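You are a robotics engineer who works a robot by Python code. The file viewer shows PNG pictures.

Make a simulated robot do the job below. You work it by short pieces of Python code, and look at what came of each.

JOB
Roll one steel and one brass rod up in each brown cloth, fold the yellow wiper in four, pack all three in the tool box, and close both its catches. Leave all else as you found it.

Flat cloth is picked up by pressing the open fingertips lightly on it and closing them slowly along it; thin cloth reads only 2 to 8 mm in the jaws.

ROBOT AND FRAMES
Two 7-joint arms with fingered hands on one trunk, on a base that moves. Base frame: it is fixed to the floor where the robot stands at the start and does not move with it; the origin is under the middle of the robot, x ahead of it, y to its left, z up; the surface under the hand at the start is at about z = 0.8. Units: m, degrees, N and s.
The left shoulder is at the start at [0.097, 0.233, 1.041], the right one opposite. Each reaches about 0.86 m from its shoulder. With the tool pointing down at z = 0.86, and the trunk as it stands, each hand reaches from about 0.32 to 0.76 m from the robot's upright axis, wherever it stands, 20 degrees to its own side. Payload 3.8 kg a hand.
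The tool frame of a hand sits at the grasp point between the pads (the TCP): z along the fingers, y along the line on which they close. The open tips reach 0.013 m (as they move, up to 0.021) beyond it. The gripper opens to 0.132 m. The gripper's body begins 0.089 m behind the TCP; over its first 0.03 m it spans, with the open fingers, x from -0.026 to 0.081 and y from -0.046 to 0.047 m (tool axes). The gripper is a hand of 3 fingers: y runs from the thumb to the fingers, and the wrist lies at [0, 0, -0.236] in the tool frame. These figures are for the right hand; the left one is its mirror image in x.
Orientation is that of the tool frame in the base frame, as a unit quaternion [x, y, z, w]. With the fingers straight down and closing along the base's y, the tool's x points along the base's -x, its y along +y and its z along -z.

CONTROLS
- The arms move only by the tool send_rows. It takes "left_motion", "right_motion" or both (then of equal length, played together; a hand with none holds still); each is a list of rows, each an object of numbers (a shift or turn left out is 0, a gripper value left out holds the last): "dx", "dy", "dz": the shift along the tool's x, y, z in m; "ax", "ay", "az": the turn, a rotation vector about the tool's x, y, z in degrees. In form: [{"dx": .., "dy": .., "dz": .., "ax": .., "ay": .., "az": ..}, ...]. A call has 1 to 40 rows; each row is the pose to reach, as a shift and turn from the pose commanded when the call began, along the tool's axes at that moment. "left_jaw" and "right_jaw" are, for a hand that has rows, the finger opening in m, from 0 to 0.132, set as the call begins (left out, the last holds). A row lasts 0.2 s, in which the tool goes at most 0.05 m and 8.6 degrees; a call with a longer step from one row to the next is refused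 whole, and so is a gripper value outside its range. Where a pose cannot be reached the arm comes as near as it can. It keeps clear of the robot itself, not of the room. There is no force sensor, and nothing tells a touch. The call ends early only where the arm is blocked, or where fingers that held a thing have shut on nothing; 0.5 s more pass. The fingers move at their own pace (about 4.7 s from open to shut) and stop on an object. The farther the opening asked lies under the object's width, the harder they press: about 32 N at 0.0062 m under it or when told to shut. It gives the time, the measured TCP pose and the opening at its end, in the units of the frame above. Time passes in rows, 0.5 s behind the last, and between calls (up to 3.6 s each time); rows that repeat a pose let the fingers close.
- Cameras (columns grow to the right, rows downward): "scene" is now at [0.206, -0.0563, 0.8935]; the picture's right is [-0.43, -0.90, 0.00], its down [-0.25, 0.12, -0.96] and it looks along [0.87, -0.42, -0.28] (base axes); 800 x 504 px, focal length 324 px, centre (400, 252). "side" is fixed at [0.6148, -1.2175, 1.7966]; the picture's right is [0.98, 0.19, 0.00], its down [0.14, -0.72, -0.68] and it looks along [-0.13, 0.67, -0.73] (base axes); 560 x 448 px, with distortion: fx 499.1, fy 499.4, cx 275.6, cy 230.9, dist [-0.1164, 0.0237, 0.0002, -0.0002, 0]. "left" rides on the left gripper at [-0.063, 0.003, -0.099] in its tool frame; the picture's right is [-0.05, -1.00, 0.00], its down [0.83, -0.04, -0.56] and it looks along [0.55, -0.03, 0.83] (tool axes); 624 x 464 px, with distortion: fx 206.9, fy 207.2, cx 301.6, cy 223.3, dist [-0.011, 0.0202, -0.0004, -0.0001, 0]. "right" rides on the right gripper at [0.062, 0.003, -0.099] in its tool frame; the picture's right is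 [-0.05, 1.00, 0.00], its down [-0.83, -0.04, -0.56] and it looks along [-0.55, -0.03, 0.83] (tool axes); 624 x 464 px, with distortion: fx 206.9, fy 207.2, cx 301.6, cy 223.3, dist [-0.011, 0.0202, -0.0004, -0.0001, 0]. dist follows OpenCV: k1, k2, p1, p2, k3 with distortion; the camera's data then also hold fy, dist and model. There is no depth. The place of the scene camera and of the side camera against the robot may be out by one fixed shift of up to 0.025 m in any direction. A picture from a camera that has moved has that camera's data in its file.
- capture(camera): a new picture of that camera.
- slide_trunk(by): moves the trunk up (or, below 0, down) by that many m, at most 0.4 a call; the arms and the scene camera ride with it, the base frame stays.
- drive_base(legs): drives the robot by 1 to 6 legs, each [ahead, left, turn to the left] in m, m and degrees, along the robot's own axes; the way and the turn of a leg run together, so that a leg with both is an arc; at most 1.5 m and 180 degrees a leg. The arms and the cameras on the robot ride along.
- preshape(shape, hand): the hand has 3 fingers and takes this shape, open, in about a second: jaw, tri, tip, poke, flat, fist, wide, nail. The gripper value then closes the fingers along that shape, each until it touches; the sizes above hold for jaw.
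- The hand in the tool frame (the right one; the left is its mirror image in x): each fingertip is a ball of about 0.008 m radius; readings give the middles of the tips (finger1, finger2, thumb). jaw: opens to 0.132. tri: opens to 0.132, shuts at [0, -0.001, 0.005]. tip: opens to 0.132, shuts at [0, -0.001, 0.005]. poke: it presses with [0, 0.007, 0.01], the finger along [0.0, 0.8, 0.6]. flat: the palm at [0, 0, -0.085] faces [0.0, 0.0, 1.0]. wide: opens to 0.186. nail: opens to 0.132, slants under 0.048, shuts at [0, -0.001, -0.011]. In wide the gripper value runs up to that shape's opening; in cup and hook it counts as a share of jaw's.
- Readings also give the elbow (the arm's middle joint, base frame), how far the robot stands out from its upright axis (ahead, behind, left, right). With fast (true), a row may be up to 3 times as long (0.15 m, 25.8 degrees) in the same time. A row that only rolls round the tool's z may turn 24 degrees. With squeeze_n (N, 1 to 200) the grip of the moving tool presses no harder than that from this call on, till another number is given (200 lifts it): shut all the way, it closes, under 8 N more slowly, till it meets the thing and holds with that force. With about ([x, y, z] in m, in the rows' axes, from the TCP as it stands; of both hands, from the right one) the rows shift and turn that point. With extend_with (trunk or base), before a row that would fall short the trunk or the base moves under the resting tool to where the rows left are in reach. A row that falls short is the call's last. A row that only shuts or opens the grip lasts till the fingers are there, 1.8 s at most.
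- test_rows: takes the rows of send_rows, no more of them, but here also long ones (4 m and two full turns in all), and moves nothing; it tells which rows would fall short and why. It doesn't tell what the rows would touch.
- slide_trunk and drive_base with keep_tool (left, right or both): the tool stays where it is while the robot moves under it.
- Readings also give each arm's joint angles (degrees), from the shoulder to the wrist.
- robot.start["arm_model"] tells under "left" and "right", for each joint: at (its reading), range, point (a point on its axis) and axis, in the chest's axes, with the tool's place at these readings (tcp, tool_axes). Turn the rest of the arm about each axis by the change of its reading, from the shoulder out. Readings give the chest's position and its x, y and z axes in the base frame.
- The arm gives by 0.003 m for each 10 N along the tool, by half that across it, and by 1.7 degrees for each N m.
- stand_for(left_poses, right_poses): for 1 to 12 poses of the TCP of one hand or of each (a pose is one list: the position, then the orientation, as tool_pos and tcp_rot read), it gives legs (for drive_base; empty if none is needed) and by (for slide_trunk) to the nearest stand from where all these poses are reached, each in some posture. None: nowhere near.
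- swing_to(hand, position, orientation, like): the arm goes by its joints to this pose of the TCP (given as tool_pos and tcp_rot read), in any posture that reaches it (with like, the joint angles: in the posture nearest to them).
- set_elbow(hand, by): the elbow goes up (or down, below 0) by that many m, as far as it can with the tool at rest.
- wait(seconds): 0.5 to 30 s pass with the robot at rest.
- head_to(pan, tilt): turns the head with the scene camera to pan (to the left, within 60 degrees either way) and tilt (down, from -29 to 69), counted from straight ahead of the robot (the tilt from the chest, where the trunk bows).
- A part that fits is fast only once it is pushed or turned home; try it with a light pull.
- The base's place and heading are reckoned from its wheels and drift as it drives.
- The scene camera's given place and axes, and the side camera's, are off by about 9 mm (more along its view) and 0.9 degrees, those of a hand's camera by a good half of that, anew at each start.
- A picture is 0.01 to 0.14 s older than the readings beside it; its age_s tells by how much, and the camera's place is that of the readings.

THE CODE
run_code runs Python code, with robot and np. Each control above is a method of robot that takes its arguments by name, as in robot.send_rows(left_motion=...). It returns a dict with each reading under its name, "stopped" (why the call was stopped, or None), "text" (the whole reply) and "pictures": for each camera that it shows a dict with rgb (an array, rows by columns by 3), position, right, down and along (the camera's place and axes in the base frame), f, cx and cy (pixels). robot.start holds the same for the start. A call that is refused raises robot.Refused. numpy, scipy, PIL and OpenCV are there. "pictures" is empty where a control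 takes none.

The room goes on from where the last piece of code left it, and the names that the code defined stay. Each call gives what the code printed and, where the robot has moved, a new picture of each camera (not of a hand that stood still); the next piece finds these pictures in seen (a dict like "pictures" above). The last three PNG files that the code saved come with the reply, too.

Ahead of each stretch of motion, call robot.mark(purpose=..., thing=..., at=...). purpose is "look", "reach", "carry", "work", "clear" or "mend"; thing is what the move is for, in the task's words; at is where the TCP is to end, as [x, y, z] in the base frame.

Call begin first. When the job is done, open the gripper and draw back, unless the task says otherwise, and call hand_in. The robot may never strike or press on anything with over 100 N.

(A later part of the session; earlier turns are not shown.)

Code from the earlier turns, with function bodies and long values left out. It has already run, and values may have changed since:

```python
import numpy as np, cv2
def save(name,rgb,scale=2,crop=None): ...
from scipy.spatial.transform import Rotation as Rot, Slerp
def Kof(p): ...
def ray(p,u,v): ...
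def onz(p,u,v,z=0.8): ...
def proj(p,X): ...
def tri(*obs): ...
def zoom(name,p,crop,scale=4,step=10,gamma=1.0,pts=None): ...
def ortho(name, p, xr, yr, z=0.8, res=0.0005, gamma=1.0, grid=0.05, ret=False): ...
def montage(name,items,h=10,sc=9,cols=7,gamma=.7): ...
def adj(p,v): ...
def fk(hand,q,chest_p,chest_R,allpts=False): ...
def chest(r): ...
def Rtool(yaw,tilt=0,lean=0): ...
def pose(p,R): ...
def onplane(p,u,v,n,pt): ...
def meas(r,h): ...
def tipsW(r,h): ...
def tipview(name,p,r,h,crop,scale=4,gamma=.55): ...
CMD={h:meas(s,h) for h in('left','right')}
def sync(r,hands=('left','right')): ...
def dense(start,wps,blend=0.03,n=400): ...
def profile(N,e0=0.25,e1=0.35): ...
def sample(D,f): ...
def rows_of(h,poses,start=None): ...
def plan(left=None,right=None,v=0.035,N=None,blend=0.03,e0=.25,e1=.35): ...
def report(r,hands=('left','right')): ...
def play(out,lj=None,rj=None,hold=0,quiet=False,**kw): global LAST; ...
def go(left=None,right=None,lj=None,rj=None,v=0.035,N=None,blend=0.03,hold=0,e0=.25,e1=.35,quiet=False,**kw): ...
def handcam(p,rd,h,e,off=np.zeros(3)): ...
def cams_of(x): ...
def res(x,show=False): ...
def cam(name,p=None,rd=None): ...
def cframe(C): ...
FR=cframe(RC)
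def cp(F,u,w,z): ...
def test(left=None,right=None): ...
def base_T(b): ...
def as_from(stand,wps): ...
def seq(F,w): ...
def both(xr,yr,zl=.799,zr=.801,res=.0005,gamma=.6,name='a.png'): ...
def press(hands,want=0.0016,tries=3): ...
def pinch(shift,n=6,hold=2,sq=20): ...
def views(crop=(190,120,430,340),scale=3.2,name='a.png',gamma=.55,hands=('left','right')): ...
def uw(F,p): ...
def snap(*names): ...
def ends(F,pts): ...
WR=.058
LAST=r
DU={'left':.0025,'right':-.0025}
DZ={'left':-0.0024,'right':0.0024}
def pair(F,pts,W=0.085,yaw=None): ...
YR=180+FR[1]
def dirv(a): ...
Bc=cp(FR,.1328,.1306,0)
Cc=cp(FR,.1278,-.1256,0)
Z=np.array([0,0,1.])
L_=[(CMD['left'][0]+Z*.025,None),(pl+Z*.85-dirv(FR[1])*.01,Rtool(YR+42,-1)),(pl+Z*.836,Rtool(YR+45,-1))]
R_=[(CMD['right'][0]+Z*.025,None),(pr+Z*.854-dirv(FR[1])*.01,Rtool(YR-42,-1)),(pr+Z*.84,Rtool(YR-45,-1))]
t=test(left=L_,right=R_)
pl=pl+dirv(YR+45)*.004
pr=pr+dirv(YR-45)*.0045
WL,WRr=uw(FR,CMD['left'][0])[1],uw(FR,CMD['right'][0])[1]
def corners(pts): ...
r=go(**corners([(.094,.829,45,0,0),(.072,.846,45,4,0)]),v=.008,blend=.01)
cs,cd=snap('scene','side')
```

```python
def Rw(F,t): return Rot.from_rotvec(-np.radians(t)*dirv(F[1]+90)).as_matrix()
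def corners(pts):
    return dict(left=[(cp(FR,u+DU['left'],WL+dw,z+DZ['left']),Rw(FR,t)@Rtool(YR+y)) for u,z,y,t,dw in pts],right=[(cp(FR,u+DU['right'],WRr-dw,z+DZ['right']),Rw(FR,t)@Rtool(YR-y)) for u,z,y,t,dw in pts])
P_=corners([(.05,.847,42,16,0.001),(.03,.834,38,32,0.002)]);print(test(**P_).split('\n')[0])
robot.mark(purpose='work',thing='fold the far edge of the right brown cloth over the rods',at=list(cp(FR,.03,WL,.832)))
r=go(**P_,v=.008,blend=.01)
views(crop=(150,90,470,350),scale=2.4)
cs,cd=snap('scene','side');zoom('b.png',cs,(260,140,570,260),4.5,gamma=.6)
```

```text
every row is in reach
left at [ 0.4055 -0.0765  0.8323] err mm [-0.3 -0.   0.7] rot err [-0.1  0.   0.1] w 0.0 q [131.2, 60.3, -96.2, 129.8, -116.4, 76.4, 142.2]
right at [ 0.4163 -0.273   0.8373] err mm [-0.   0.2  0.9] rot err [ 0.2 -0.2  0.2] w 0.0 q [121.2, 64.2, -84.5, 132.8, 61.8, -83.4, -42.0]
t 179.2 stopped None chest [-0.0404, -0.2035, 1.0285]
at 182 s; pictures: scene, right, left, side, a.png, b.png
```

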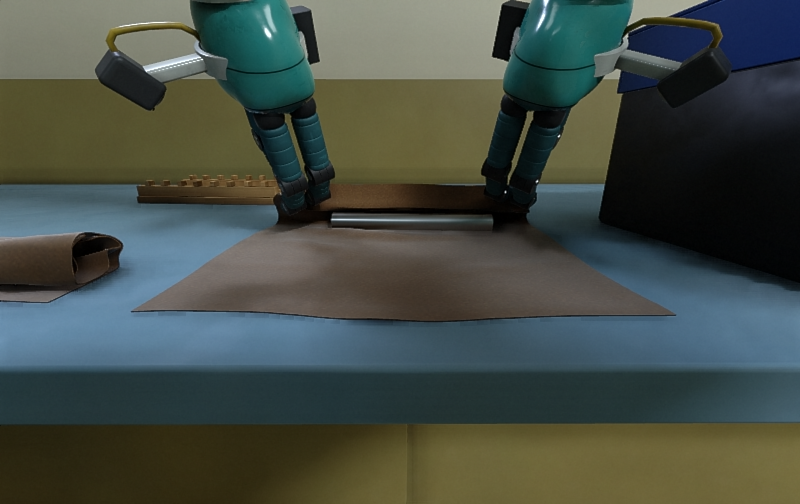

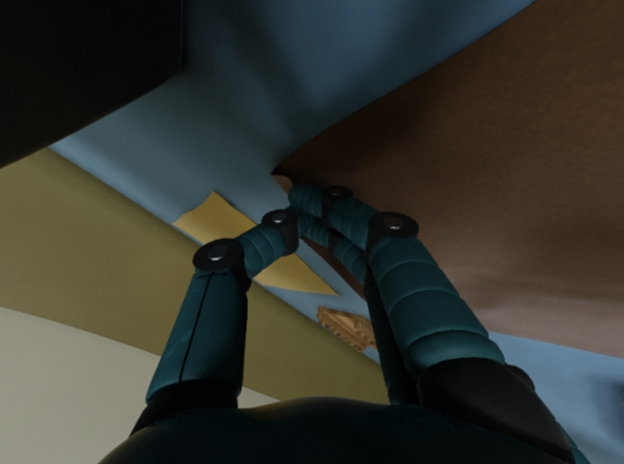

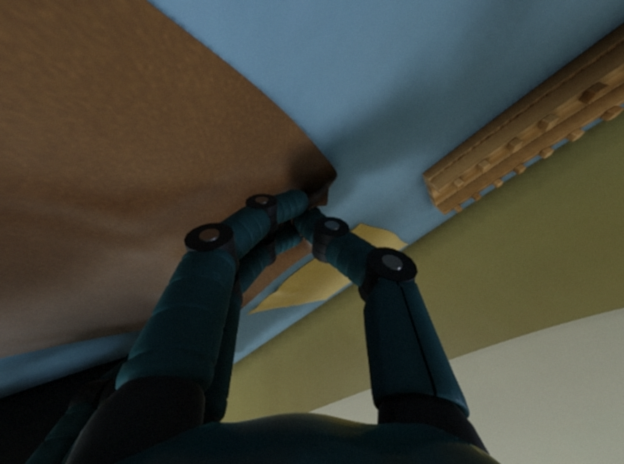

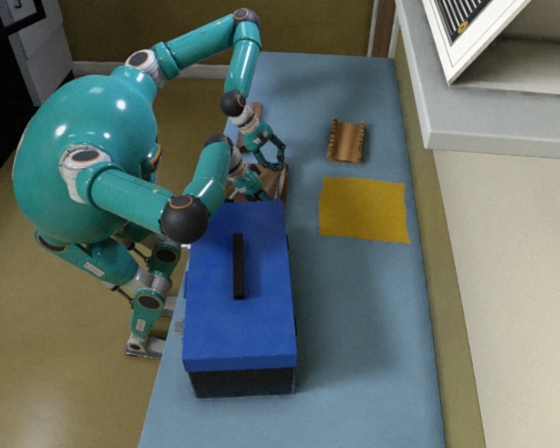

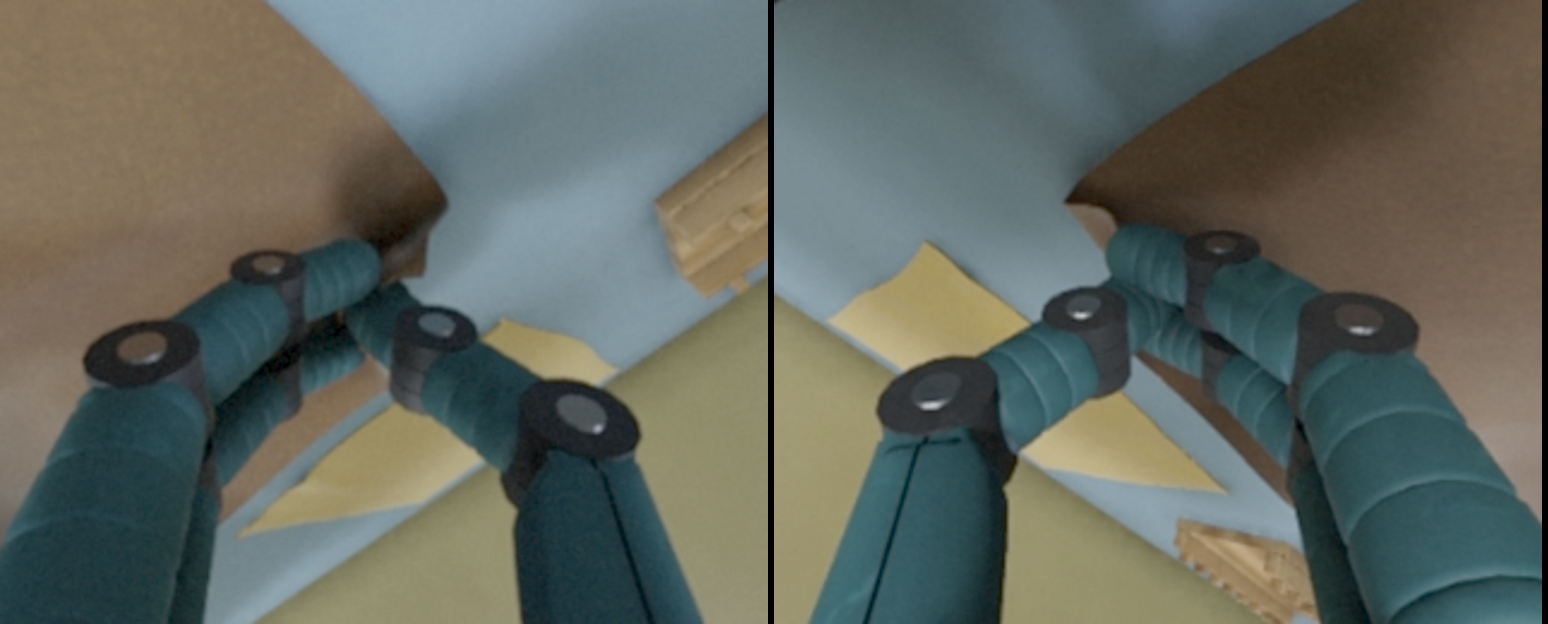

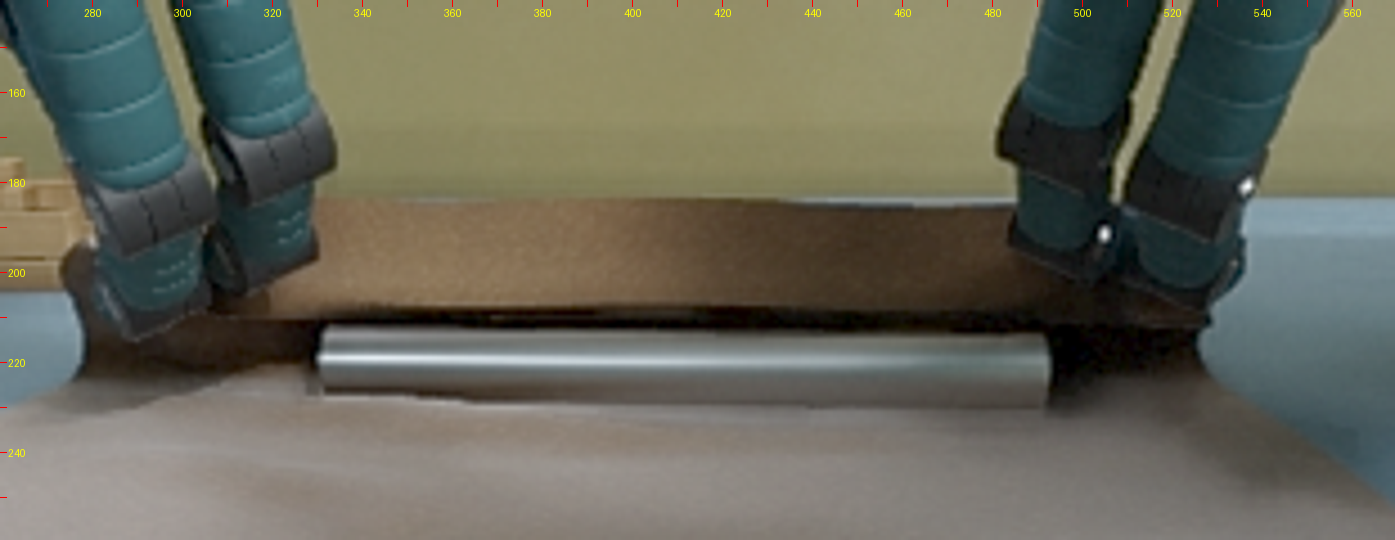

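```python
robot.mark(purpose='clear',thing='flap of the right brown cloth',at=list(cp(FR,0,WL,.835)))
r=go(**corners([(.022,.833,36,28,0.002)]),lj=.02,rj=.02,N=3)
r=go(**corners([(-.012,.834,22,16,0.002)]),v=.011,e1=.15)
robot.mark(purpose='work',thing='roll up the right brown cloth',at=list(cp(FR,.07,WR,.858)))
A=corners([(-.012,.866,10,5,-.01)]);B=pair(FR,[(.05,.872,0),(.078,.856,0)],W=WR)
r=go(left=A['left']+B['left'],right=A['right']+B['right'],lj=.010,rj=.010,v=.022,blend=.015)
both((.34,.50),(-.33,-.01),res=.0004,zl=.81,zr=.814)
cs,cd=snap('scene','side');zoom('b.png',cs,(260,150,570,270),4.5,gamma=.6)
```

```text
left at [ 0.3976 -0.0771  0.8308] err mm [-0.2  0.   0.2] rot err [0.1 0.1 0.2] w 0.0208 q [131.5, 60.5, -95.5, 128.5, -111.2, 75.6, 137.4]
right at [ 0.4088 -0.2733  0.8357] err mm [0.4 0.5 0.3] rot err [ 0.1 -0.2  0. ] w 0.0208 q [121.7, 64.4, -83.8, 131.5, 67.0, -82.8, -45.9]
t 183.5 stopped None chest [-0.0404, -0.2035, 1.0285]
left at [ 0.3645 -0.0797  0.8319] err mm [0.6 0.1 0.3] rot err [ 0.  -0.3  0.2] w 0.0198 q [133.2, 61.1, -94.8, 126.1, -96.1, 73.9, 117.0]
right at [ 0.3739 -0.2764  0.8365] err mm [-0.6  0.1  0.1] rot err [-0.  -0.1 -0.2] w 0.0208 q [123.2, 64.7, -82.5, 128.9, 82.1, -82.1, -64.5]
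t 184.9 stopped None chest [-0.0408, -0.2036, 1.031]
left at [ 0.4568 -0.1154  0.8532] err mm [-0.2  0.3 -0.4] rot err [-0.2  0.2 -0.1] w 0.0108 q [129.8, 46.7, -88.8, 85.5, -74.9, 83.3, 64.8]
right at [ 0.4615 -0.2317  0.8585] err mm [0.3 0.  0.1] rot err [ 0.2  0.  -0.2] w 0.0097 q [123.9, 50.5, -79.7, 89.3, 100.0, -89.1, -113.5]
t 187.9 stopped None chest [-0.041, -0.2034, 1.0314]
at 188 s; pictures: scene, right, left, side, a.png, b.png
```

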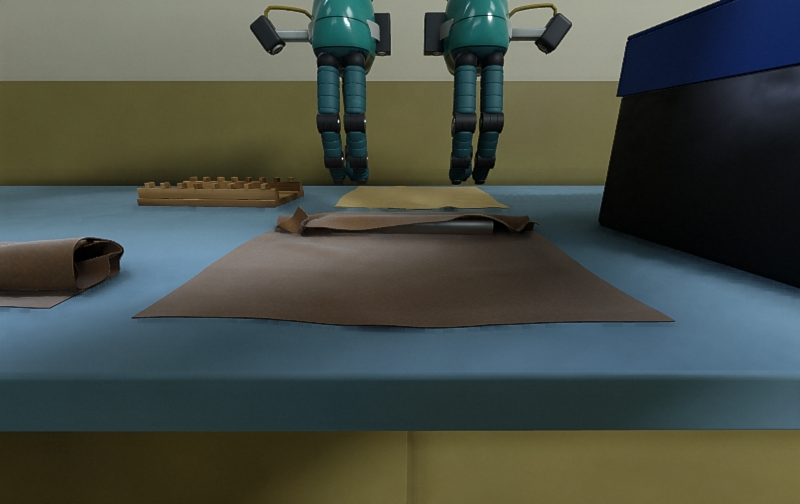

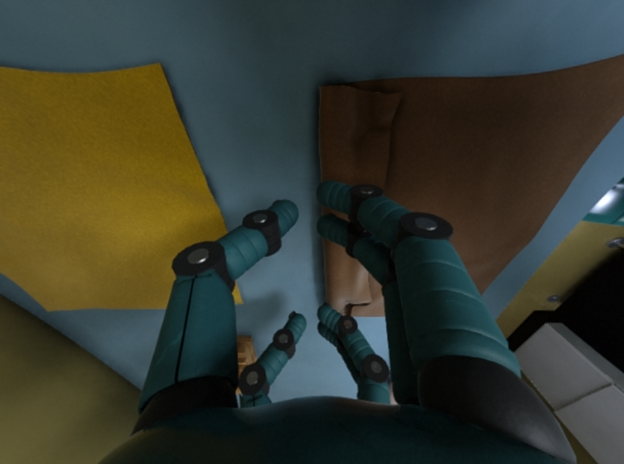

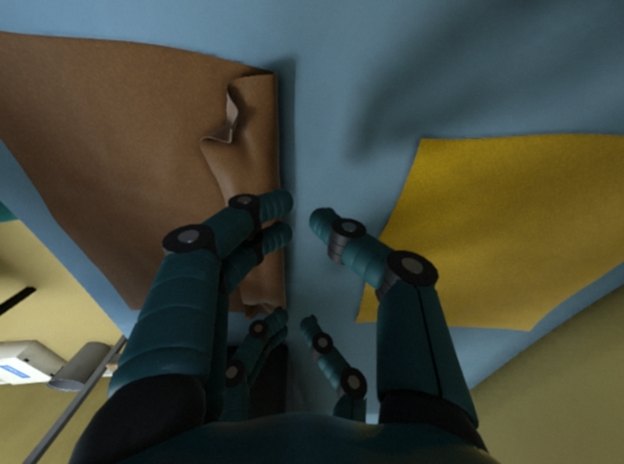

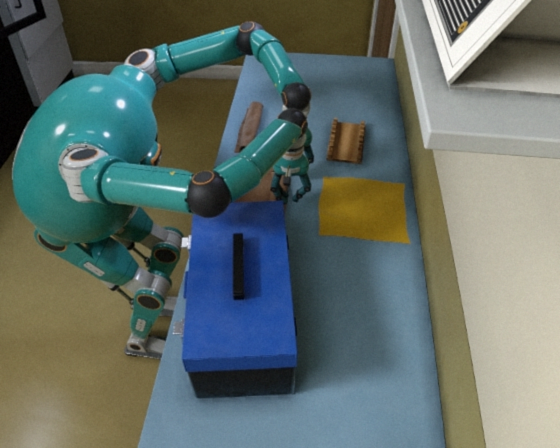

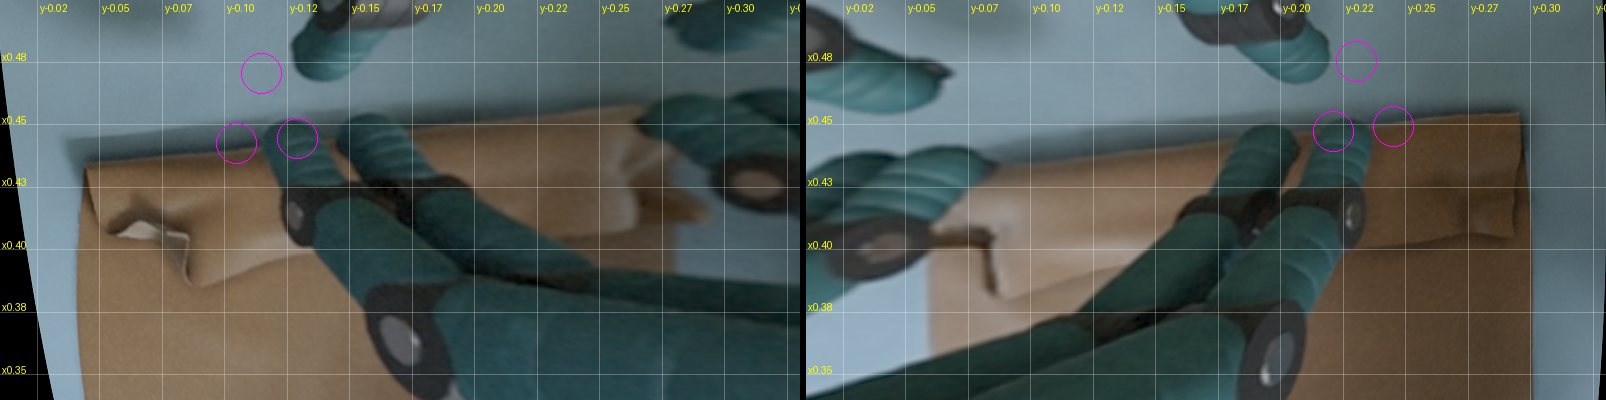

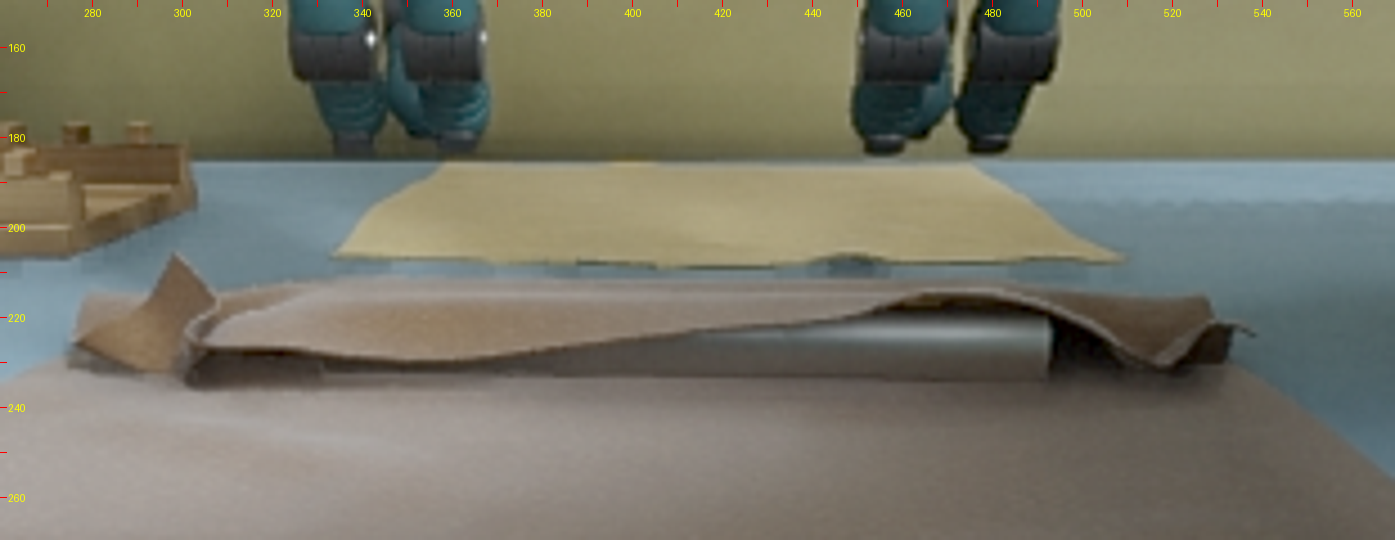

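```python
robot.mark(purpose='work',thing='tuck in the edge of the right brown cloth',at=list(cp(FR,.031,WR,.82)))
r=go(**pair(FR,[(.036,.852,15),(.031,.838,17),(.031,.8207,17)],W=WR),lj=.0185,rj=.0185,v=.012,blend=.008)
print([uw(FR,t) for t in tipsW(r,'left')],tipsW(r,'left')[:,2],[uw(FR,t) for t in tipsW(r,'right')],tipsW(r,'right')[:,2])
views(crop=(170,50,450,370),scale=2.6)
cs,cd=snap('scene','side');zoom('b.png',cs,(260,150,570,270),4.5,gamma=.6)
```

```text
left at [ 0.4099 -0.1194  0.8196] err mm [-0.3  0.   1.3] rot err [-0.3 -0.   0. ] w 0.0203 q [131.7, 52.1, -95.2, 113.9, -97.0, 72.3, 92.0]
right at [ 0.4144 -0.2356  0.8245] err mm [ 0.1 -0.2  1.4] rot err [ 0.3 -0.3 -0.2] w 0.0175 q [122.8, 56.5, -84.3, 117.7, 79.3, -80.4, -89.2]
t 190.3 stopped None chest [-0.0414, -0.2036, 1.0322]
[array([0.0187, 0.0696]), array([0.0185, 0.0458]), array([0.0529, 0.0574])] [0.8093 0.8104 0.8223] [array([ 0.014 , -0.0702]), array([ 0.0143, -0.0458]), array([ 0.0481, -0.0579])] [0.8152 0.814  0.8263]
at 192 s; pictures: scene, right, left, side, a.png, b.png
```

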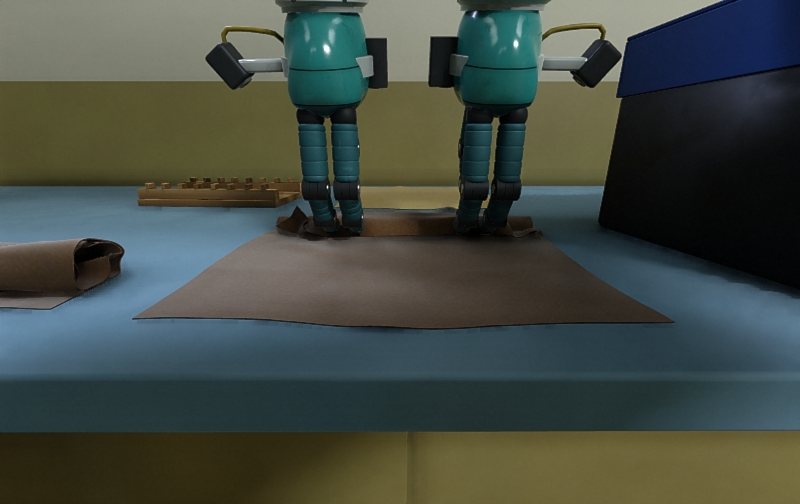

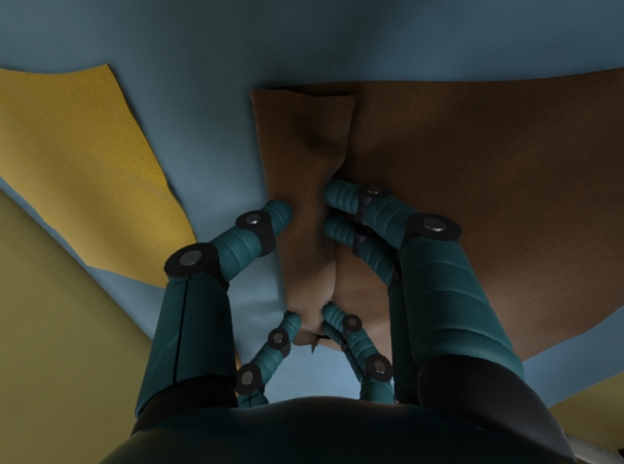

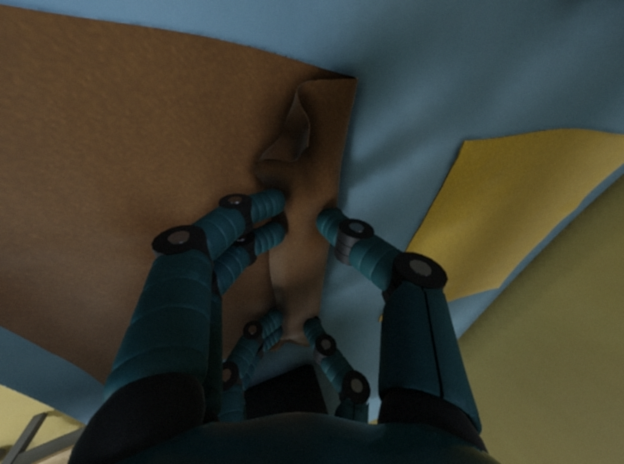

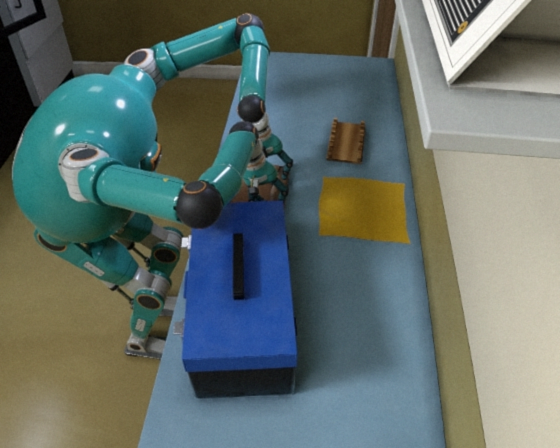

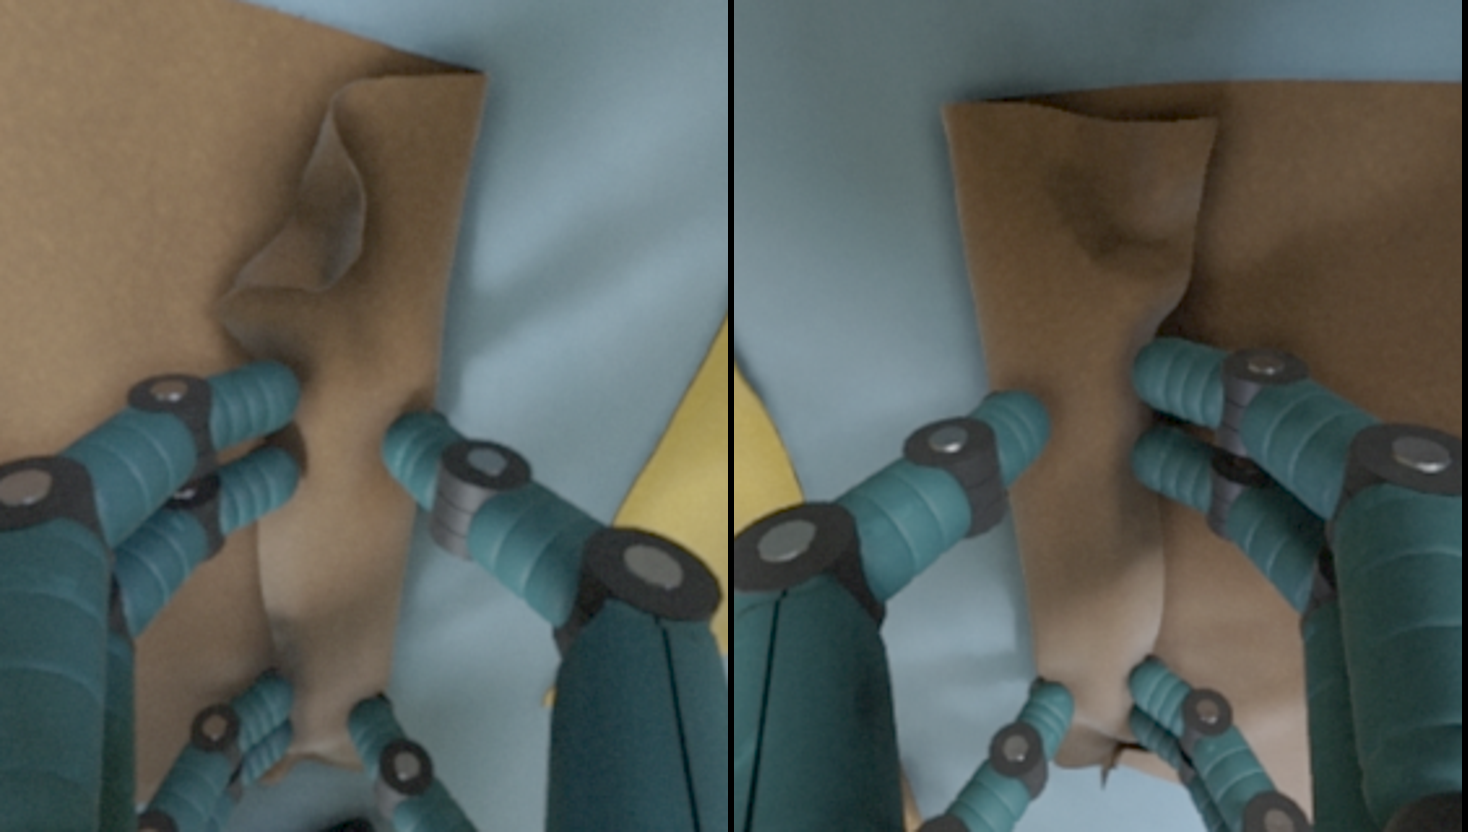

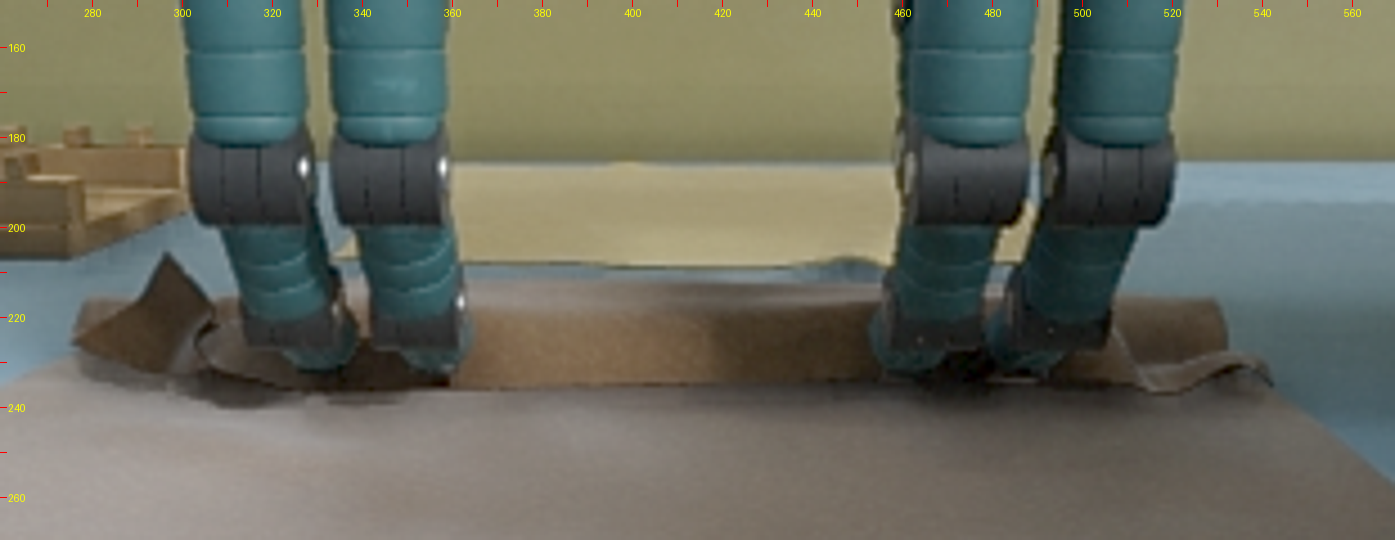

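```python
import inspect
views(name='a.png')
S,D=snap('scene','side')
zoom('b.png',S,(200,200,600,420),3,gamma=.6)
print(LAST['text'])
```

```text
time_s: 190.3
left_tool_pos: [0.4099, -0.1194, 0.8196]
left_tcp_rot: [0.727, -0.671, 0.102, -0.107]
left_width: 0.0203
left_shape: jaw
left_fingertips: [[-0.0116, 0.0169, 0.0055], [0.0122, 0.0168, 0.0045], [0.0006, -0.0196, 0.0032]]
left_joint angles: [131.7, 52.1, -95.2, 113.9, -97.0, 72.3, 92.0]
left_elbow: [0.273, 0.155, 1.1279]
right_tool_pos: [0.4144, -0.2356, 0.8245]
right_tcp_rot: [0.725, -0.672, 0.101, -0.112]
right_width: 0.0175
right_shape: jaw
right_fingertips: [[0.0121, 0.0166, 0.0045], [-0.0123, 0.0168, 0.0058], [-0.0003, -0.0192, 0.0041]]
right_joint angles: [122.8, 56.5, -84.3, 117.7, 79.3, -80.4, -89.2]
right_elbow: [0.3271, -0.5371, 1.0939]
left joints allow a turn about the tool's z of: [260.0, -80.0]
right joints allow a turn about the tool's z of: [270.0, -80.0]
trunk travel left (down, up): [-0.331, 0.15]
robot x, y, heading: [-0.0905, -0.2079, 5.1]
stands out: [0.56, 0.28, 0.4, 0.43]
chest position: [-0.0414, -0.2036, 1.0322]
chest axes: [[0.8595, 0.0727, -0.5059], [-0.0843, 0.9964, 0.0], [0.5041, 0.0427, 0.8626]]
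head pan, tilt: [0.1, 18.0]
at 192 s; pictures: a.png, b.png
```

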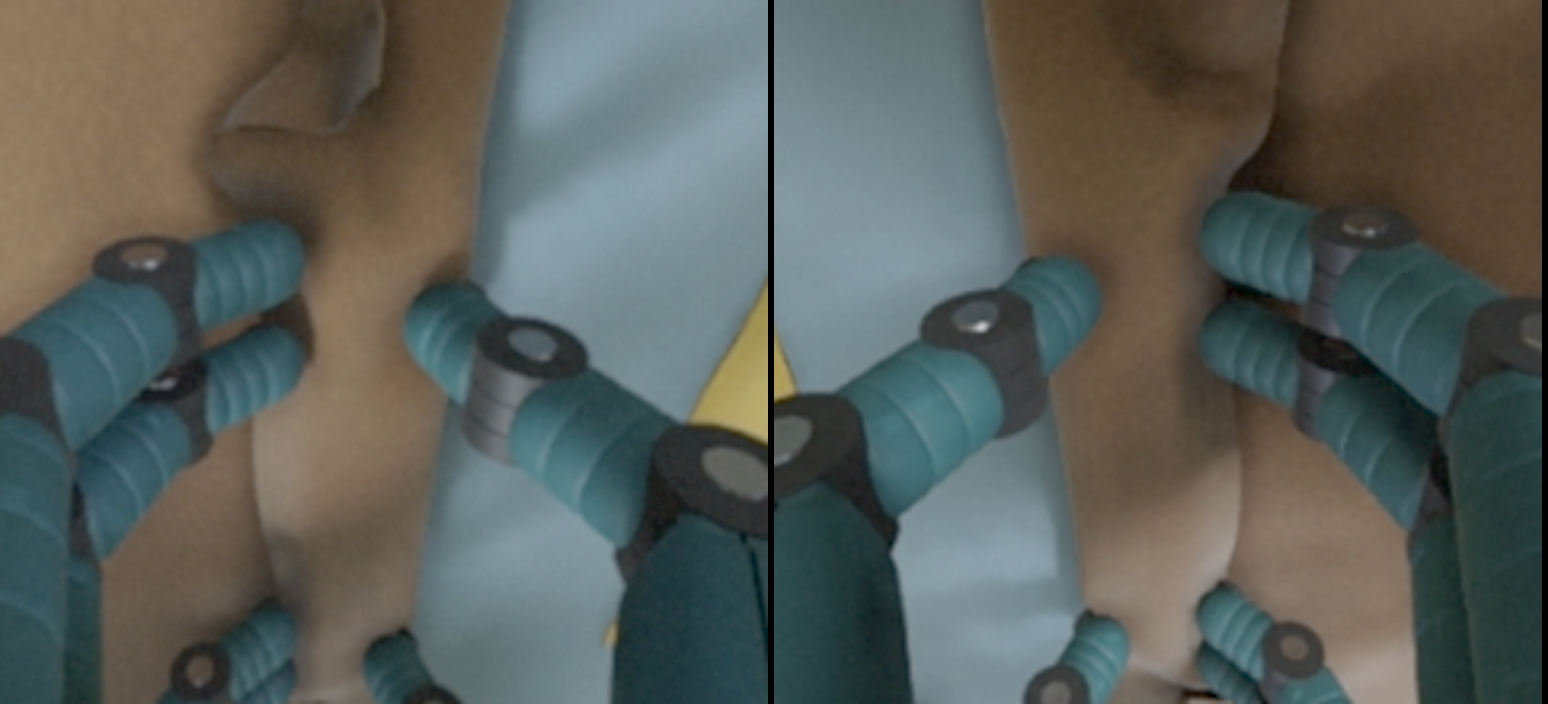

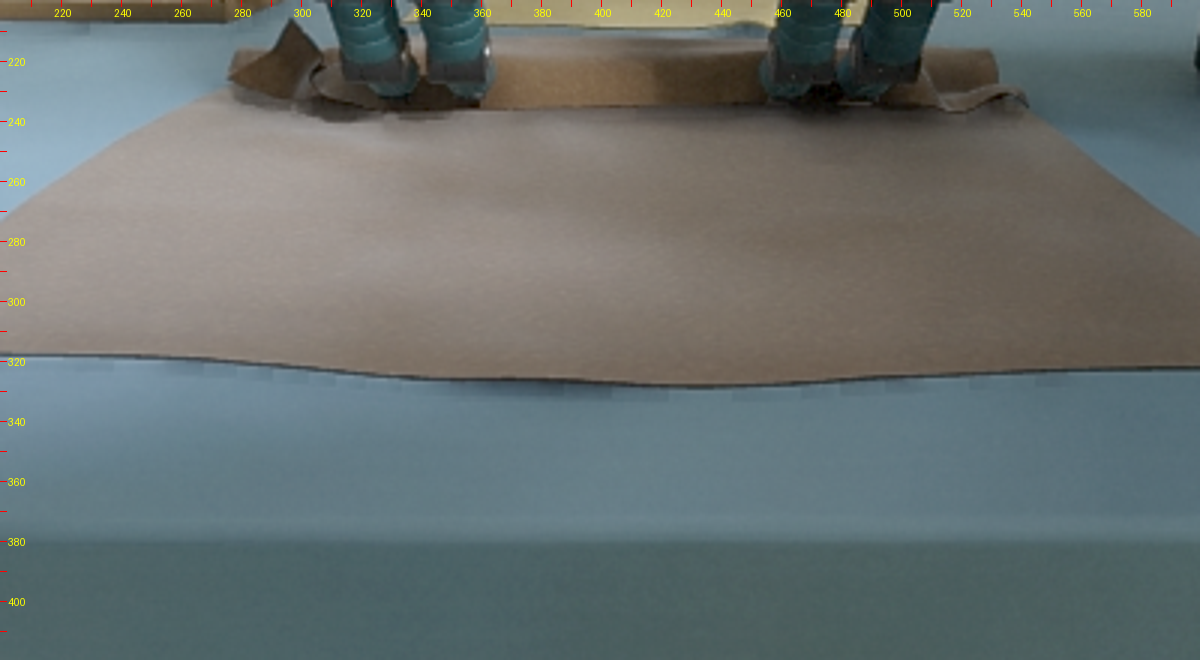

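```python
robot.mark(purpose='work',thing='right brown cloth with its steel and brass rod',at=list(cp(FR,0.016,-WR,.823)))
go(**pair(FR,[(.016,.8207,22)],W=WR),lj=.0125,rj=.0125,v=.004,squeeze_n=8)
views(name='a.png')
S,D=snap('scene','side')
zoom('b.png',S,(200,180,600,340),3.5,gamma=.6)
```

```text
left at [ 0.3959 -0.1205  0.8195] err mm [0.7 0.1 1.2] rot err [-0.2 -0.2 -0. ] w 0.0095 q [132.3, 52.1, -96.1, 120.7, -104.2, 73.4, 100.6]
right at [ 0.3995 -0.2368  0.8242] err mm [ 0.1 -0.2  1.1] rot err [ 0.3 -0.2 -0. ] w 0.0085 q [122.9, 56.9, -85.1, 124.6, 73.0, -81.6, -81.9]
t 193.4 stopped None chest [-0.0414, -0.2036, 1.0322]
at 195 s; pictures: scene, right, left, side, a.png, b.png
```

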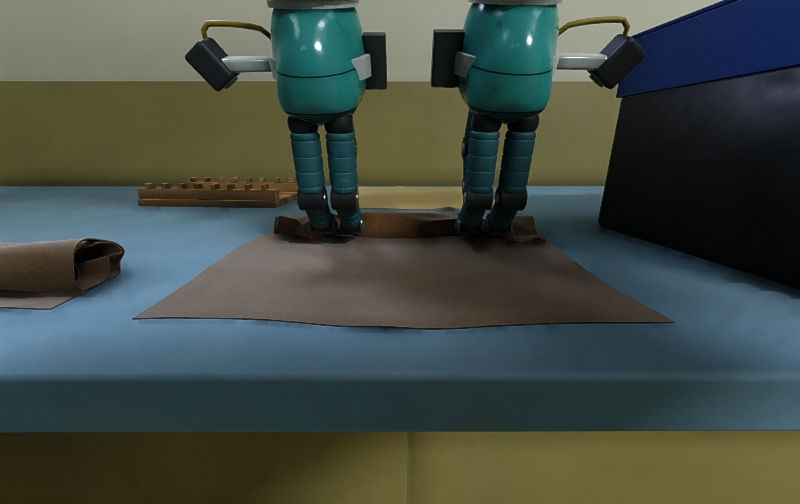

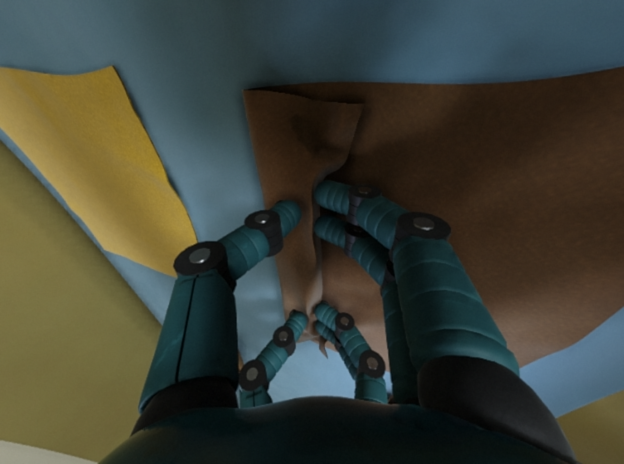

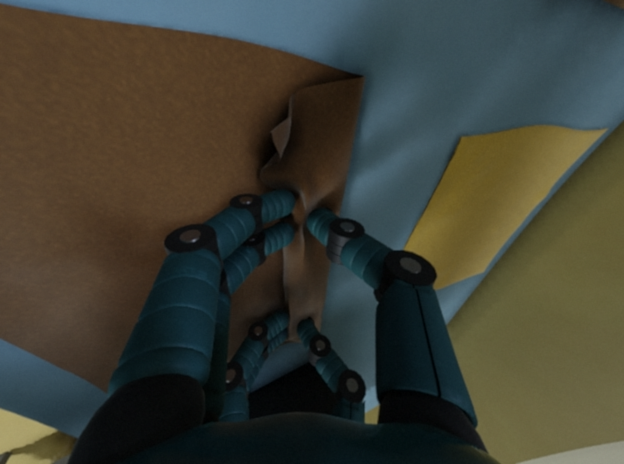

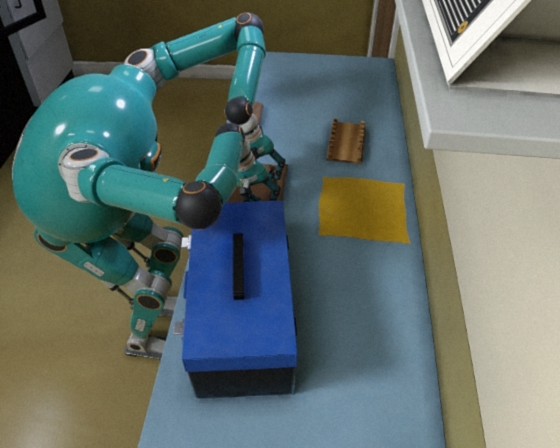

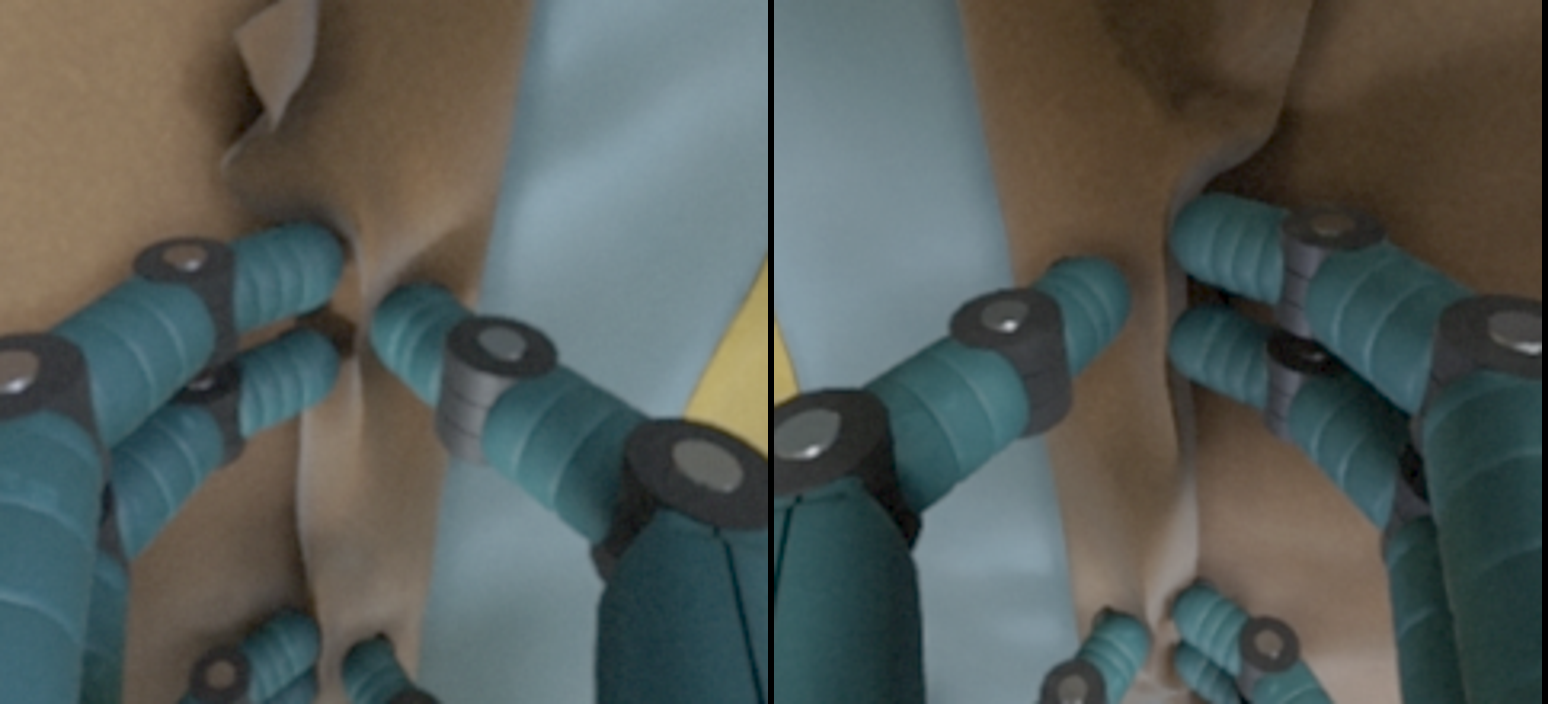

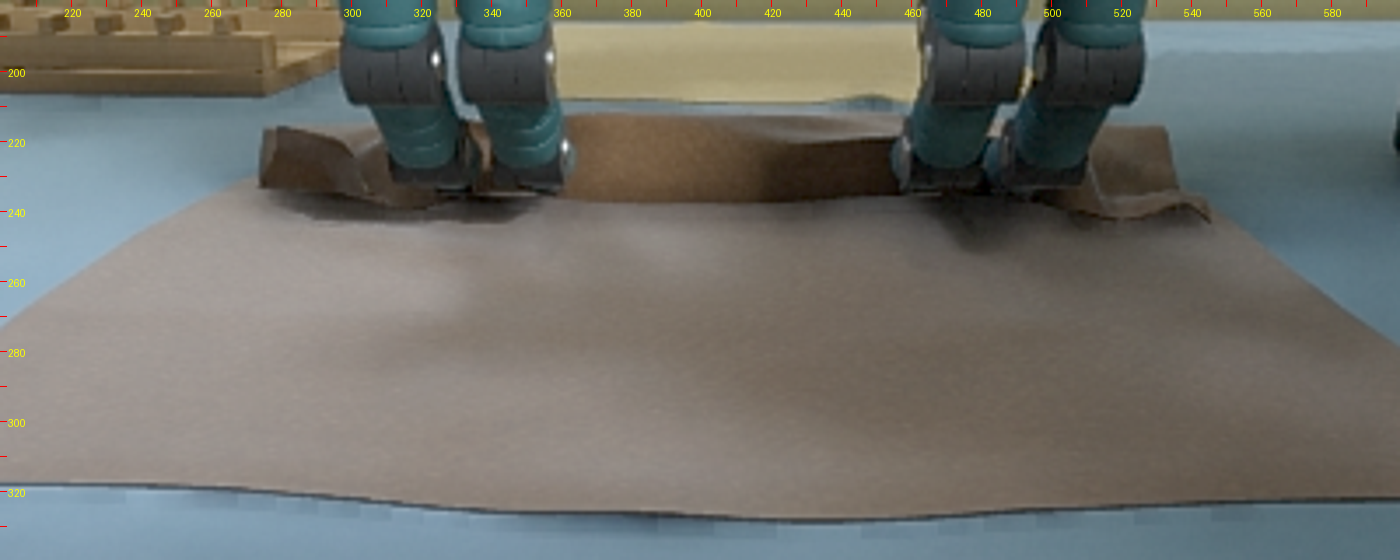

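```python
robot.mark(purpose='work',thing='right brown cloth with its steel and brass rod',at=list(cp(FR,0.0,-WR,.823)))
go(**pair(FR,[(.000,.8207,22)],W=WR),v=.005)
views(name='a.png')
S,D=snap('scene','side')
zoom('b.png',S,(200,180,600,340),3.5,gamma=.6)
```

```text
left at [ 0.379  -0.1217  0.8196] err mm [-0.3  0.2  1.3] rot err [-0.2 -0.4 -0. ] w 0.0133 q [133.5, 52.3, -96.6, 124.1, -104.4, 73.8, 103.8]
right at [ 0.3835 -0.2379  0.8232] err mm [ 0.1 -0.   0.1] rot err [ 0.3 -0.2 -0. ] w 0.0133 q [123.2, 56.9, -84.8, 127.6, 73.0, -82.7, -79.2]
t 196.0 stopped None chest [-0.0412, -0.2036, 1.0309]
at 198 s; pictures: scene, right, left, side, a.png, b.png
```

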